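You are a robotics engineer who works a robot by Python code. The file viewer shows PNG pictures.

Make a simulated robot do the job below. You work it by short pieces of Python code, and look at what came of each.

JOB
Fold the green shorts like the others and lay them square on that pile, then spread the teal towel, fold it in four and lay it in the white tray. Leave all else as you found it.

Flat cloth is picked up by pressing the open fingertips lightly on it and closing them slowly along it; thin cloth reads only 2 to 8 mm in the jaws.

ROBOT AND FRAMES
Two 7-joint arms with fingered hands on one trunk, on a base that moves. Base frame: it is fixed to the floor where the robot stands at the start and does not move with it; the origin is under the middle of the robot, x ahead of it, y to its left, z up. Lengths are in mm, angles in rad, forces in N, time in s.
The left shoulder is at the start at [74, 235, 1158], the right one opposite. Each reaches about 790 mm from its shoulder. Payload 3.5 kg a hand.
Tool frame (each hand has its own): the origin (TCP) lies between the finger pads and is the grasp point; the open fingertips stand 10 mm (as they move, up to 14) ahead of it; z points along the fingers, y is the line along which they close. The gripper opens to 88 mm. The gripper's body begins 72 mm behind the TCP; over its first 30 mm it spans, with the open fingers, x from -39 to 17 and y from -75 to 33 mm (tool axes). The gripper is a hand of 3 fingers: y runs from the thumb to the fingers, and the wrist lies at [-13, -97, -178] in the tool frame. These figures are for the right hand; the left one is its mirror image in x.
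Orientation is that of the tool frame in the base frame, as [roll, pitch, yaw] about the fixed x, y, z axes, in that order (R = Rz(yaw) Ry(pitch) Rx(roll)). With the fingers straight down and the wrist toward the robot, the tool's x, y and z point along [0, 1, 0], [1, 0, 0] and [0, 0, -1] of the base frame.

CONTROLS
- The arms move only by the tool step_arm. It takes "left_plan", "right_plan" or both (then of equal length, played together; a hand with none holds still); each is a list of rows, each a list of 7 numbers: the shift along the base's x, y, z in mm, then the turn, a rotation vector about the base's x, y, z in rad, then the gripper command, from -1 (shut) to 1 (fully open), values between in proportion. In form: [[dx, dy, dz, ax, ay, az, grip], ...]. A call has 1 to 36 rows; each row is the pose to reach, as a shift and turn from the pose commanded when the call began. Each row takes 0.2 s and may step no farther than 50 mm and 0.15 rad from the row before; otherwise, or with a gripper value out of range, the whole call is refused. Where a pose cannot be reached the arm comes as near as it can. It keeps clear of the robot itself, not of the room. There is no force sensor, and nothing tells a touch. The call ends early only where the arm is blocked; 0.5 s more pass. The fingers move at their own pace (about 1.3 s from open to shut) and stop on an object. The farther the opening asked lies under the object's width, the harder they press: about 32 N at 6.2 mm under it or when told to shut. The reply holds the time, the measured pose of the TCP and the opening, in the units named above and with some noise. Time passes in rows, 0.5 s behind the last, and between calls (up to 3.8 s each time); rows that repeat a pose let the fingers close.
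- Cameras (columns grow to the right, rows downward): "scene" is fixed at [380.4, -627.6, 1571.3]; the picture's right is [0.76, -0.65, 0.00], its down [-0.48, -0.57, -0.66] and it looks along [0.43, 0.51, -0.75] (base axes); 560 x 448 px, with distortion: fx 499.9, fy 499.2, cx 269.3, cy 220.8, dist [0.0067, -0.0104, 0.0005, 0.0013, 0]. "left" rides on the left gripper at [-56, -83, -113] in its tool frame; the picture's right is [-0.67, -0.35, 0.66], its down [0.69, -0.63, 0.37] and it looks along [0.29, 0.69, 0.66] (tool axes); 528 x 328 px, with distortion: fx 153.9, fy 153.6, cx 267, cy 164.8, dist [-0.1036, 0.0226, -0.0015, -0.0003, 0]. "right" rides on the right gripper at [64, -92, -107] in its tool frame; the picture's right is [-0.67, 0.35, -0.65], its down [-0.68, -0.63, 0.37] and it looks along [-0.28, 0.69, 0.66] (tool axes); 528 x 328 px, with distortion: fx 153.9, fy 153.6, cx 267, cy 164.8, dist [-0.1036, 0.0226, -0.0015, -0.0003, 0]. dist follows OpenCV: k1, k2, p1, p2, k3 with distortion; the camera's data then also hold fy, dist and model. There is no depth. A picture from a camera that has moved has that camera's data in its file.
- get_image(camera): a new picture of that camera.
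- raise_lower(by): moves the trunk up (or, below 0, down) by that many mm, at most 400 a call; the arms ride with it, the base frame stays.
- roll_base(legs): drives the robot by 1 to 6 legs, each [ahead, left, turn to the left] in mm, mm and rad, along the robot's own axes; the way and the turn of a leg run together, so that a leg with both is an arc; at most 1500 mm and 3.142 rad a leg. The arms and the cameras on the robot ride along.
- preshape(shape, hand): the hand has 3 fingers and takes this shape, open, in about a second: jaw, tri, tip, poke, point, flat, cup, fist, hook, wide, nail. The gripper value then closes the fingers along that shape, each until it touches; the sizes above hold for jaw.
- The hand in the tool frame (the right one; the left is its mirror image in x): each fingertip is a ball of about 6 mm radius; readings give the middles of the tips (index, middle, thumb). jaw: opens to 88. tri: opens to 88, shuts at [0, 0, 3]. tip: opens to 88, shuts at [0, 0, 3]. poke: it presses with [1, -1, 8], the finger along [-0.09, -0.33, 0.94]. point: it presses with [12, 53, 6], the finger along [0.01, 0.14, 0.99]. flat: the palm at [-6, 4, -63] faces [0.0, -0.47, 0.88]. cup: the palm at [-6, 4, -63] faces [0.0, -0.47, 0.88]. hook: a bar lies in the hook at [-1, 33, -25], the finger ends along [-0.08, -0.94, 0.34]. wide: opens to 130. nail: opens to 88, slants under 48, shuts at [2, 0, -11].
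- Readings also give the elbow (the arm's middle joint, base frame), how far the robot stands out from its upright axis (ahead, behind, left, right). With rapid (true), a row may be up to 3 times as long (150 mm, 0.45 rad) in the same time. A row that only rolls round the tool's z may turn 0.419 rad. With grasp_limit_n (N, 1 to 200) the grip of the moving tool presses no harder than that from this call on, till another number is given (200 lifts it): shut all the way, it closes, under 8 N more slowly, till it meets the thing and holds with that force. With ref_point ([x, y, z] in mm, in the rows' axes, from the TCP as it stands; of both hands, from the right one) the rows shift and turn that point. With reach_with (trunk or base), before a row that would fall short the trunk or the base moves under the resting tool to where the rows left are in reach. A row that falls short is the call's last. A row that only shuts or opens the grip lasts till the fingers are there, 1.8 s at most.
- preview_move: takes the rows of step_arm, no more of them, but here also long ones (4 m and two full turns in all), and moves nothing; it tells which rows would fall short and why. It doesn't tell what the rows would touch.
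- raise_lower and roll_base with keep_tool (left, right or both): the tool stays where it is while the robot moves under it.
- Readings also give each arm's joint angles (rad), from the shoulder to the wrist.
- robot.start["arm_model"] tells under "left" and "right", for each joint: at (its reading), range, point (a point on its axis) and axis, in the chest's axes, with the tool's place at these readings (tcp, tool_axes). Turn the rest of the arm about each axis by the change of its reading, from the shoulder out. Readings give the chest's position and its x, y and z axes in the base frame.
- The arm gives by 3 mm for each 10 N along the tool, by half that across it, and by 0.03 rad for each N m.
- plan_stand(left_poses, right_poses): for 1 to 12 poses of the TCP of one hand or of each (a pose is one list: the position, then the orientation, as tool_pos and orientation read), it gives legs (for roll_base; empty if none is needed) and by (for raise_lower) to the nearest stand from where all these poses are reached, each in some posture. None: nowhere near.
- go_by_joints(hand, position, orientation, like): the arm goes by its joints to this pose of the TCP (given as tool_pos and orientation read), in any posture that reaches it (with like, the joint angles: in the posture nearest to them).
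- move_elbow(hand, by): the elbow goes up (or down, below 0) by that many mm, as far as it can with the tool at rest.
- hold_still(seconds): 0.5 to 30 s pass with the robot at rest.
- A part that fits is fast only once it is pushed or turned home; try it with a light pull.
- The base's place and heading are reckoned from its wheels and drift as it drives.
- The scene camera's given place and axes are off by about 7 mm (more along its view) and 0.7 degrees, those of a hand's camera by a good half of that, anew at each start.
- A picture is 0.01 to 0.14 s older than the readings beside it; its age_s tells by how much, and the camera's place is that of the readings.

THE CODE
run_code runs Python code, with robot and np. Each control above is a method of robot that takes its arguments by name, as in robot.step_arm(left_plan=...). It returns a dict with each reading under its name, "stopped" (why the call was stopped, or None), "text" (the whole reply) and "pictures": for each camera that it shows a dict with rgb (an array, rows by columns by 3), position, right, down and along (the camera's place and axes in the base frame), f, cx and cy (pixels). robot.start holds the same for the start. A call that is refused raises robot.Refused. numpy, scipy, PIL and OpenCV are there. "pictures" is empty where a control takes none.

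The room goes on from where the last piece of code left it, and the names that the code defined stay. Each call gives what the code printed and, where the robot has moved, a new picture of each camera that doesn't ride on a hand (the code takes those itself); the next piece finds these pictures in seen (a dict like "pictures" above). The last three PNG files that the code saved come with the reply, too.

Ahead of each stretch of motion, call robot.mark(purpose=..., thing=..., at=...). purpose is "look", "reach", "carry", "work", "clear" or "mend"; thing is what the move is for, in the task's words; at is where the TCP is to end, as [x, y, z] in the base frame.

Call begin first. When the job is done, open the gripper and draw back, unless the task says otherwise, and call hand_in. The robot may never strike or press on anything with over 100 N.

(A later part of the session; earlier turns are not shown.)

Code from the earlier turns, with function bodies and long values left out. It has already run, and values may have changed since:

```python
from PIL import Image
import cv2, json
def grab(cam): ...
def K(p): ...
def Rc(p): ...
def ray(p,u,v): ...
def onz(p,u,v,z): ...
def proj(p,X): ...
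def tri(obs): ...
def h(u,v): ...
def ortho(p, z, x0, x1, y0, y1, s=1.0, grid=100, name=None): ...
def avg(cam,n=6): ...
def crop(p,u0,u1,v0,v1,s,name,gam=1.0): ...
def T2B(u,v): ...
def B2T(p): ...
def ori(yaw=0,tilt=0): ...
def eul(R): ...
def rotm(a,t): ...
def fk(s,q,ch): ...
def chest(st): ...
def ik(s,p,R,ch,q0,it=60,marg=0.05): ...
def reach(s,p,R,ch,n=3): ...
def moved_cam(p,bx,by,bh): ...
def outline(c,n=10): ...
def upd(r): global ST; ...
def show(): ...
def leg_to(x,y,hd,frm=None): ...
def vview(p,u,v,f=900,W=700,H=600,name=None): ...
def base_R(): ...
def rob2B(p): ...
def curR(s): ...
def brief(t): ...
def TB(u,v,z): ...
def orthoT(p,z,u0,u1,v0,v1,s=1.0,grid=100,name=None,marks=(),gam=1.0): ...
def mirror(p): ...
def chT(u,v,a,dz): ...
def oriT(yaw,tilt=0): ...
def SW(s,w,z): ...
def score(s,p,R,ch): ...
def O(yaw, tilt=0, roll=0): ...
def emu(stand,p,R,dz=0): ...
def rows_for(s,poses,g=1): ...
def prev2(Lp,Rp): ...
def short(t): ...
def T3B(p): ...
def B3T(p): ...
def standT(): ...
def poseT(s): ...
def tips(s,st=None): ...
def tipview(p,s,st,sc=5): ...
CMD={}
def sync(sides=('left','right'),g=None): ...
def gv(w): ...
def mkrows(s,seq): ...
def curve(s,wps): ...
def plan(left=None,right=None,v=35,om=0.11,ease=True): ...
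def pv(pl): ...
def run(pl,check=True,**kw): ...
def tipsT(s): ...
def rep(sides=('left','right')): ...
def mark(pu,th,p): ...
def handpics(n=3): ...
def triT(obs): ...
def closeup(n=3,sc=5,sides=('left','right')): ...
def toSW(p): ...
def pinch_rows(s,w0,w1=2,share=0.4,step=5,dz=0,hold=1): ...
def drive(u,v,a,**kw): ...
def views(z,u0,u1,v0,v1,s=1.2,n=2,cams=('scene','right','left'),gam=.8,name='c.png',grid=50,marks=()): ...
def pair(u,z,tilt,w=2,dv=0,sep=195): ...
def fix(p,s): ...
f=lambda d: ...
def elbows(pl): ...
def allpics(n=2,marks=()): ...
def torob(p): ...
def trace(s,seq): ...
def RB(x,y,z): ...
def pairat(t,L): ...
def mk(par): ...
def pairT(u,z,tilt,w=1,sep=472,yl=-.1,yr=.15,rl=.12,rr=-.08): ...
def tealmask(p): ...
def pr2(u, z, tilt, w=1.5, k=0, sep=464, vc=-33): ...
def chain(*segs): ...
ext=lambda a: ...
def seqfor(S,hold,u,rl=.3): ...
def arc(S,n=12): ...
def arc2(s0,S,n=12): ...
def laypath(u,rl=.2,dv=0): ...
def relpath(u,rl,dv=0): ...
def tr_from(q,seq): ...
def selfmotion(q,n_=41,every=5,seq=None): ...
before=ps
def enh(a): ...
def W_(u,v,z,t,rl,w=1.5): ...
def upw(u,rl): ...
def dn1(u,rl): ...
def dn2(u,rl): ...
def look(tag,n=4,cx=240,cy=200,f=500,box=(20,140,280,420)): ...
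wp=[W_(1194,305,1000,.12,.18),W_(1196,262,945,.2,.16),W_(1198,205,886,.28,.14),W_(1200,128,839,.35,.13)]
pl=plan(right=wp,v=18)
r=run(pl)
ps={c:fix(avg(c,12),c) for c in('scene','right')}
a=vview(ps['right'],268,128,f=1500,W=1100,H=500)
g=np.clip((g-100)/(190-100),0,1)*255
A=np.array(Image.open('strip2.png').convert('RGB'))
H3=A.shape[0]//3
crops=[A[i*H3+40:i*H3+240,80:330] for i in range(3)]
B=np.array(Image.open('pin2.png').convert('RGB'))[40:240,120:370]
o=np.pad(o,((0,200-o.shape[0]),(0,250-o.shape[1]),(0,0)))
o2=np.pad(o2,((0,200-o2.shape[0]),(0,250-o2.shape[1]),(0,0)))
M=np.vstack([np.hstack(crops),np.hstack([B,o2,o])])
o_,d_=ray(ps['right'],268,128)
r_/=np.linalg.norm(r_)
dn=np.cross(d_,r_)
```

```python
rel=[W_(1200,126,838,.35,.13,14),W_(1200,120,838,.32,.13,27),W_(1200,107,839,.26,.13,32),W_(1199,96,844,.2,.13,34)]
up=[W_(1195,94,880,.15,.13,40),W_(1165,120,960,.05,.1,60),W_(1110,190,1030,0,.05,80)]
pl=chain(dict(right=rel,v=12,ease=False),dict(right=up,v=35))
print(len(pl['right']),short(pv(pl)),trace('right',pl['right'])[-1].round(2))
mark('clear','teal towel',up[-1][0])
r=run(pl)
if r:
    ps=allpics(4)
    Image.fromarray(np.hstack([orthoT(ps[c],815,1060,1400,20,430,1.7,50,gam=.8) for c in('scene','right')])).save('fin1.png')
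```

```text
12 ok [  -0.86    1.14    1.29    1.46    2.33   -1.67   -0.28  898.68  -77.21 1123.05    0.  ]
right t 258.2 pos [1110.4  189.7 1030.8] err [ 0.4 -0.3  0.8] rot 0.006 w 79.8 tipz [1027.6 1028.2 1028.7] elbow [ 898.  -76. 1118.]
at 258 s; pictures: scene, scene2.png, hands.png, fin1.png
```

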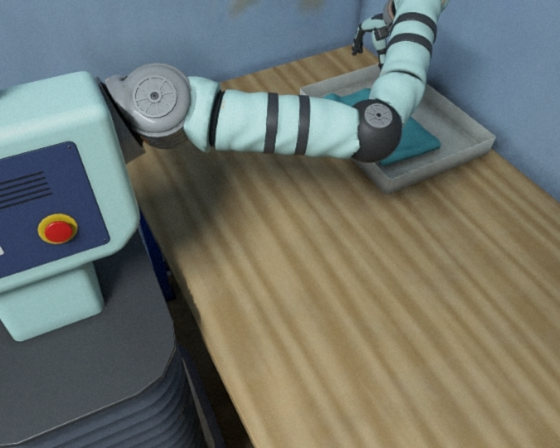

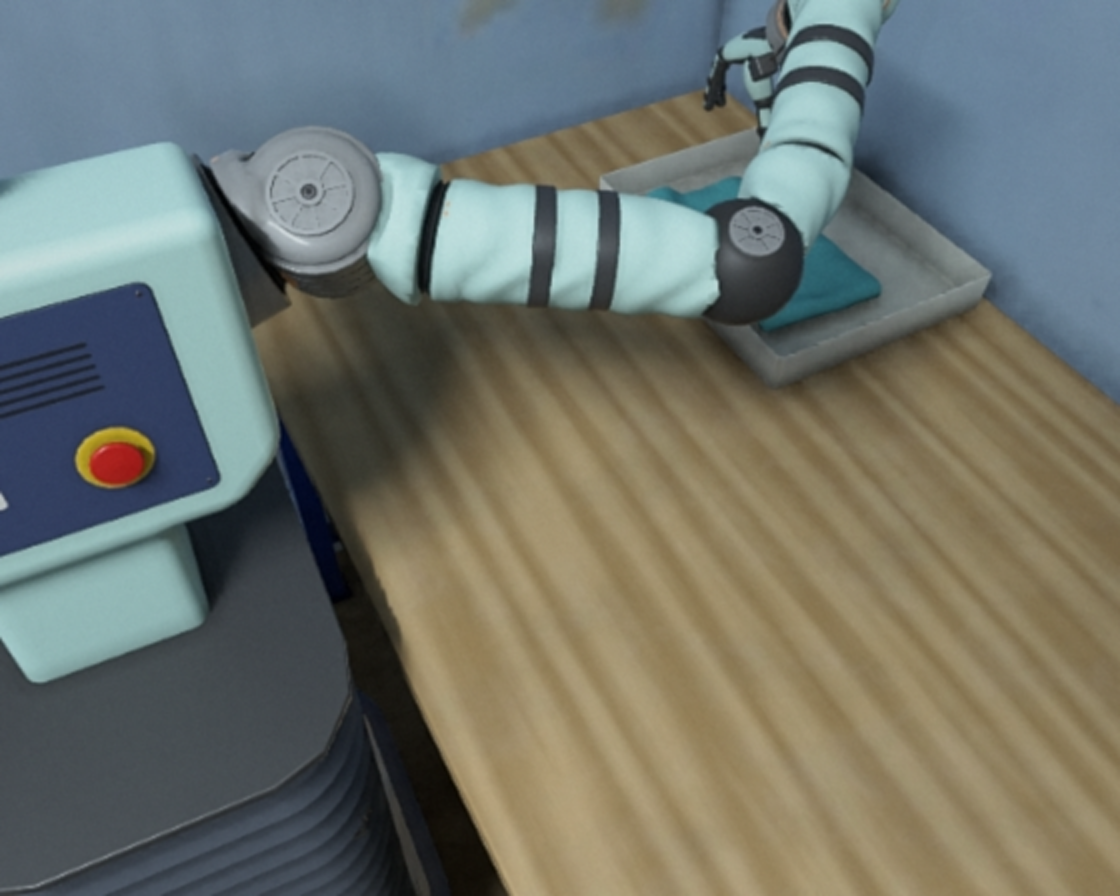

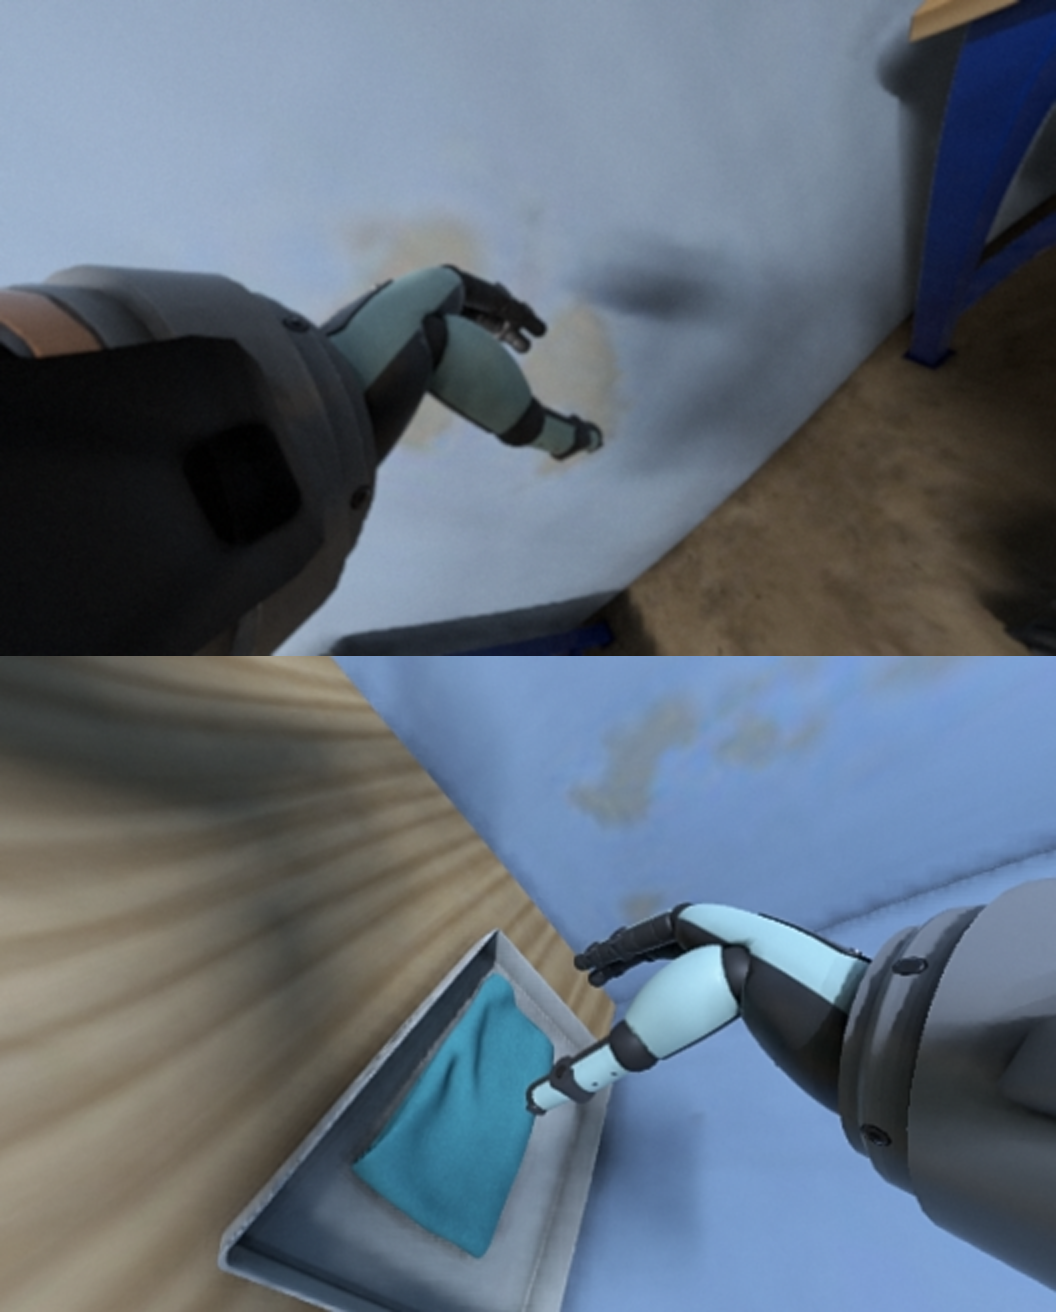

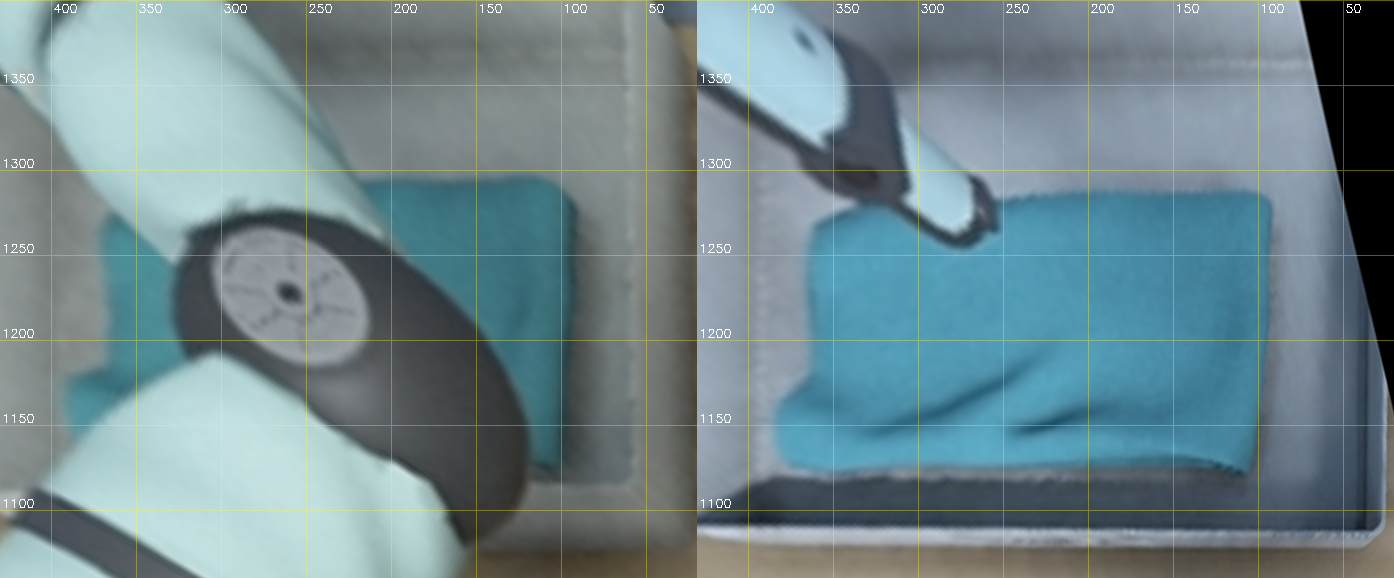

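```python
CMD['left'][2]=60
Wf=(np.array([860,390,1040.]),O(1.4,0,0),88)
pl=plan(right=[Wf],left=[(CMD['left'][0],CMD['left'][1],88)],v=42)
print(len(pl['right']),short(pv(pl)),elbows(pl)['right'])
mark('clear','teal towel',Wf[0])
r=run(pl)
if r:
    ps=allpics(6)
    Image.fromarray(np.hstack([orthoT(ps[c],816,1060,1400,20,430,1.7,50,gam=.8) for c in('scene','right')])).save('fin2.png')
```

```text
9 ok {'low': array([ 897.,  -79., 1118., 1209.,    0.]), 'last': array([ 932.,   16., 1199., 1218.,    0.]), 'vmax': np.float64(16.0), 'q': array([-0.93,  1.56,  1.18,  2.23,  1.78, -1.26,  0.97])}
left t 260.4 pos [177.  516.6 945.6] err [-0.5 -0.2  0.1] rot 0.001 w 82.6 tipz [951.  949.3 937.3] elbow [-103.  254. 1055.]
right t 260.4 pos [ 859.8  389.4 1040.7] err [-0.2 -0.6  0.7] rot 0.007 w 86.1 tipz [1038. 1038. 1040.] elbow [ 933.   16. 1186.]
at 260 s; pictures: scene, scene2.png, hands.png, fin2.png
```

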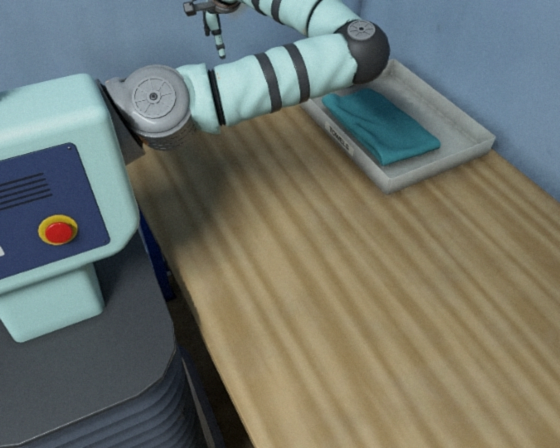

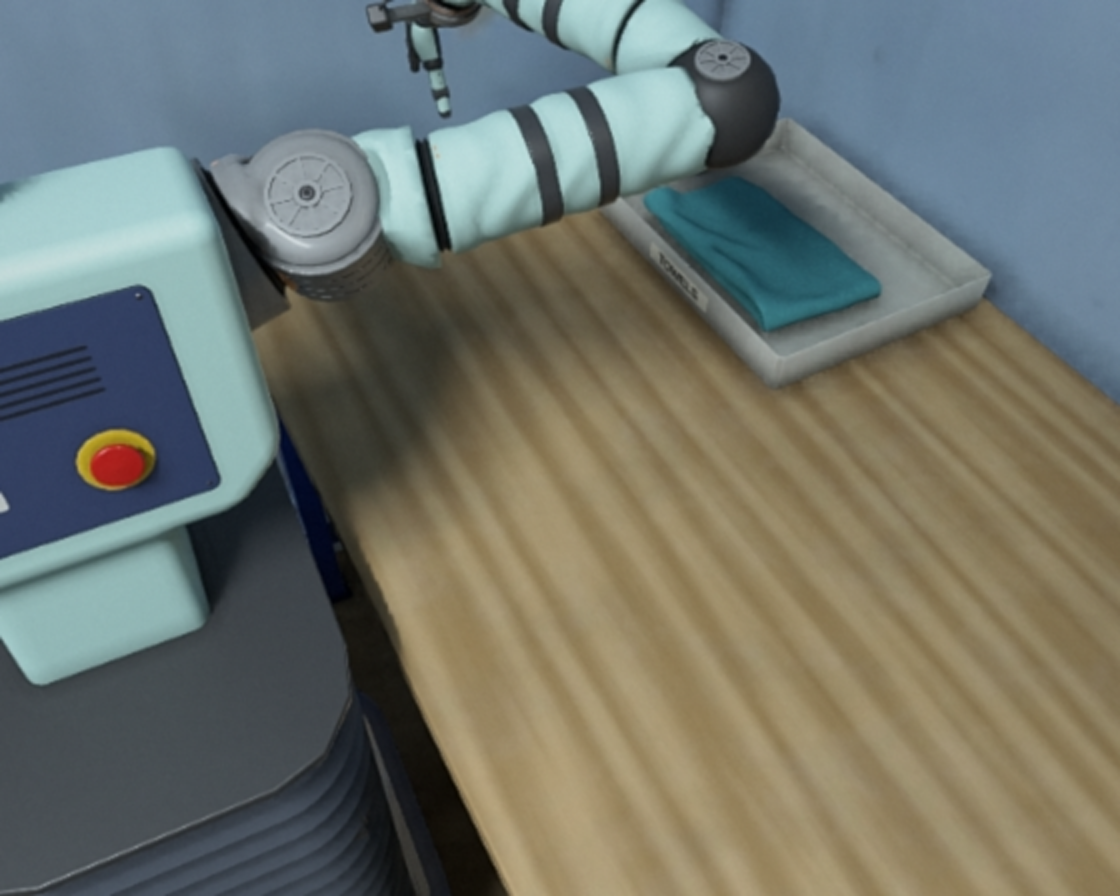

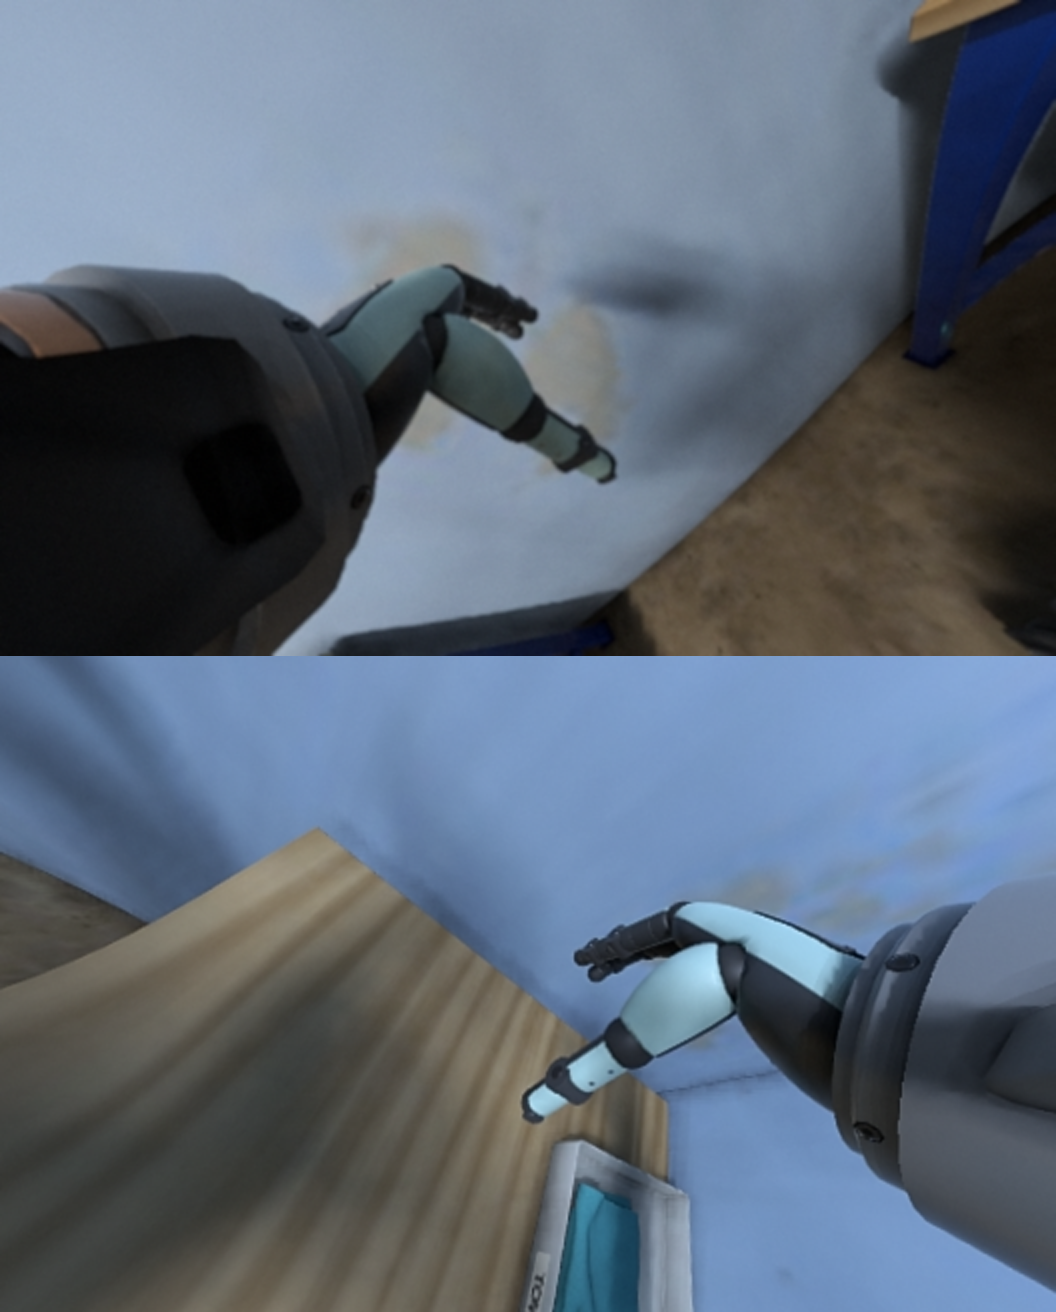

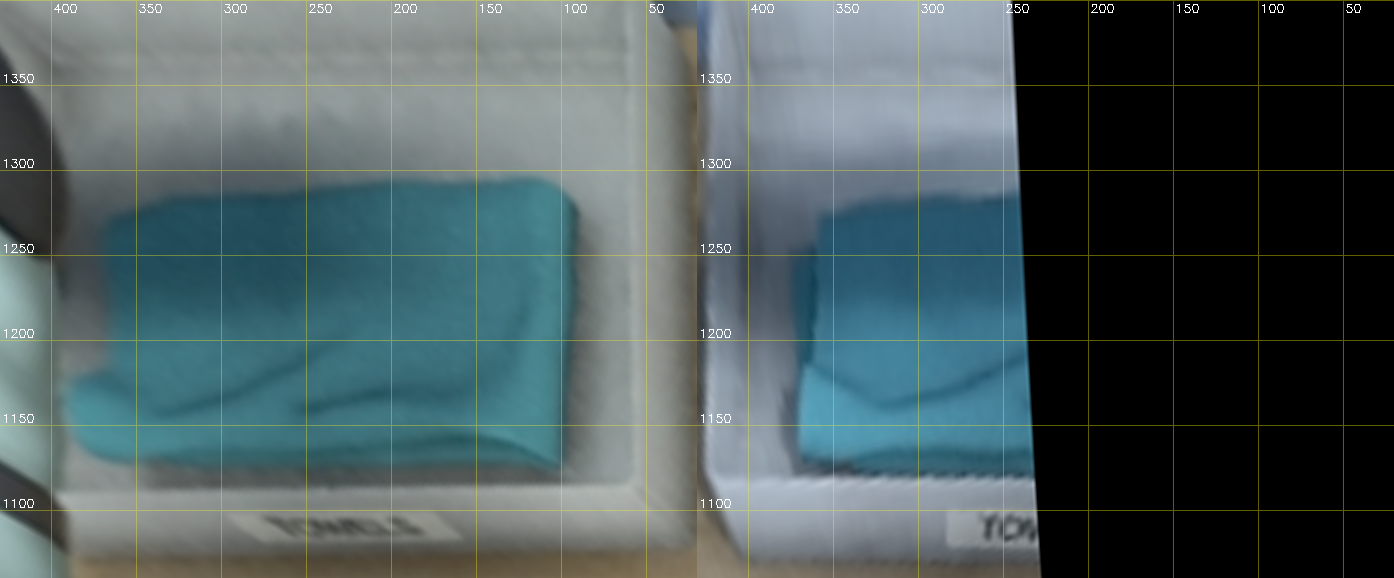

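```python
p=fix(avg('right',14),'right')
a=vview(p,303,287,f=1900,W=1000,H=700)
Image.fromarray((255*(a/255.)**.7).astype(np.uint8)).save('fin3.png')
s=fix(avg('scene',8),'scene');m=tealmask(orthoT(s,818,1060,1400,20,430,1.0,100000))
cnt=max(cv2.findContours(m,cv2.RETR_EXTERNAL,cv2.CHAIN_APPROX_NONE)[0],key=cv2.contourArea);rc=cv2.minAreaRect(cnt)
print(rc,cv2.contourArea(cnt)/(310*515),cv2.contourArea(cnt)/(rc[1][0]*rc[1][1]))
```

```text
((191.05699157714844, 190.87283325195312), (295.66796875, 166.96856689453125), 0.28085941076278687) 0.27345756341998123 0.8843412139218179
at 260 s; pictures: fin3.png
```

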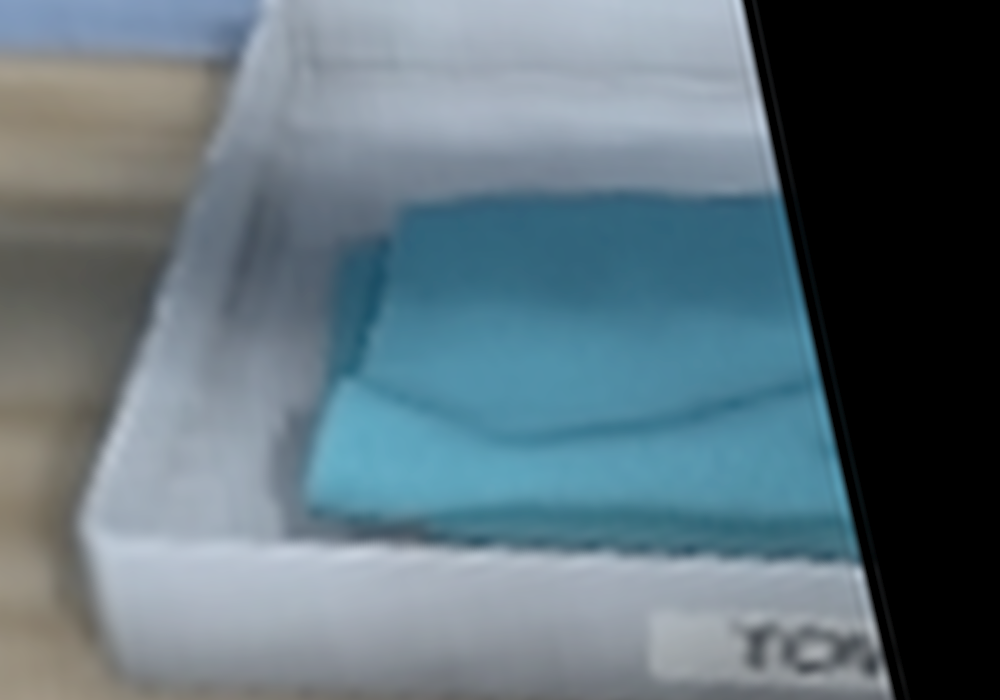

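Request:
hand_in()

```text
Handed in.
```

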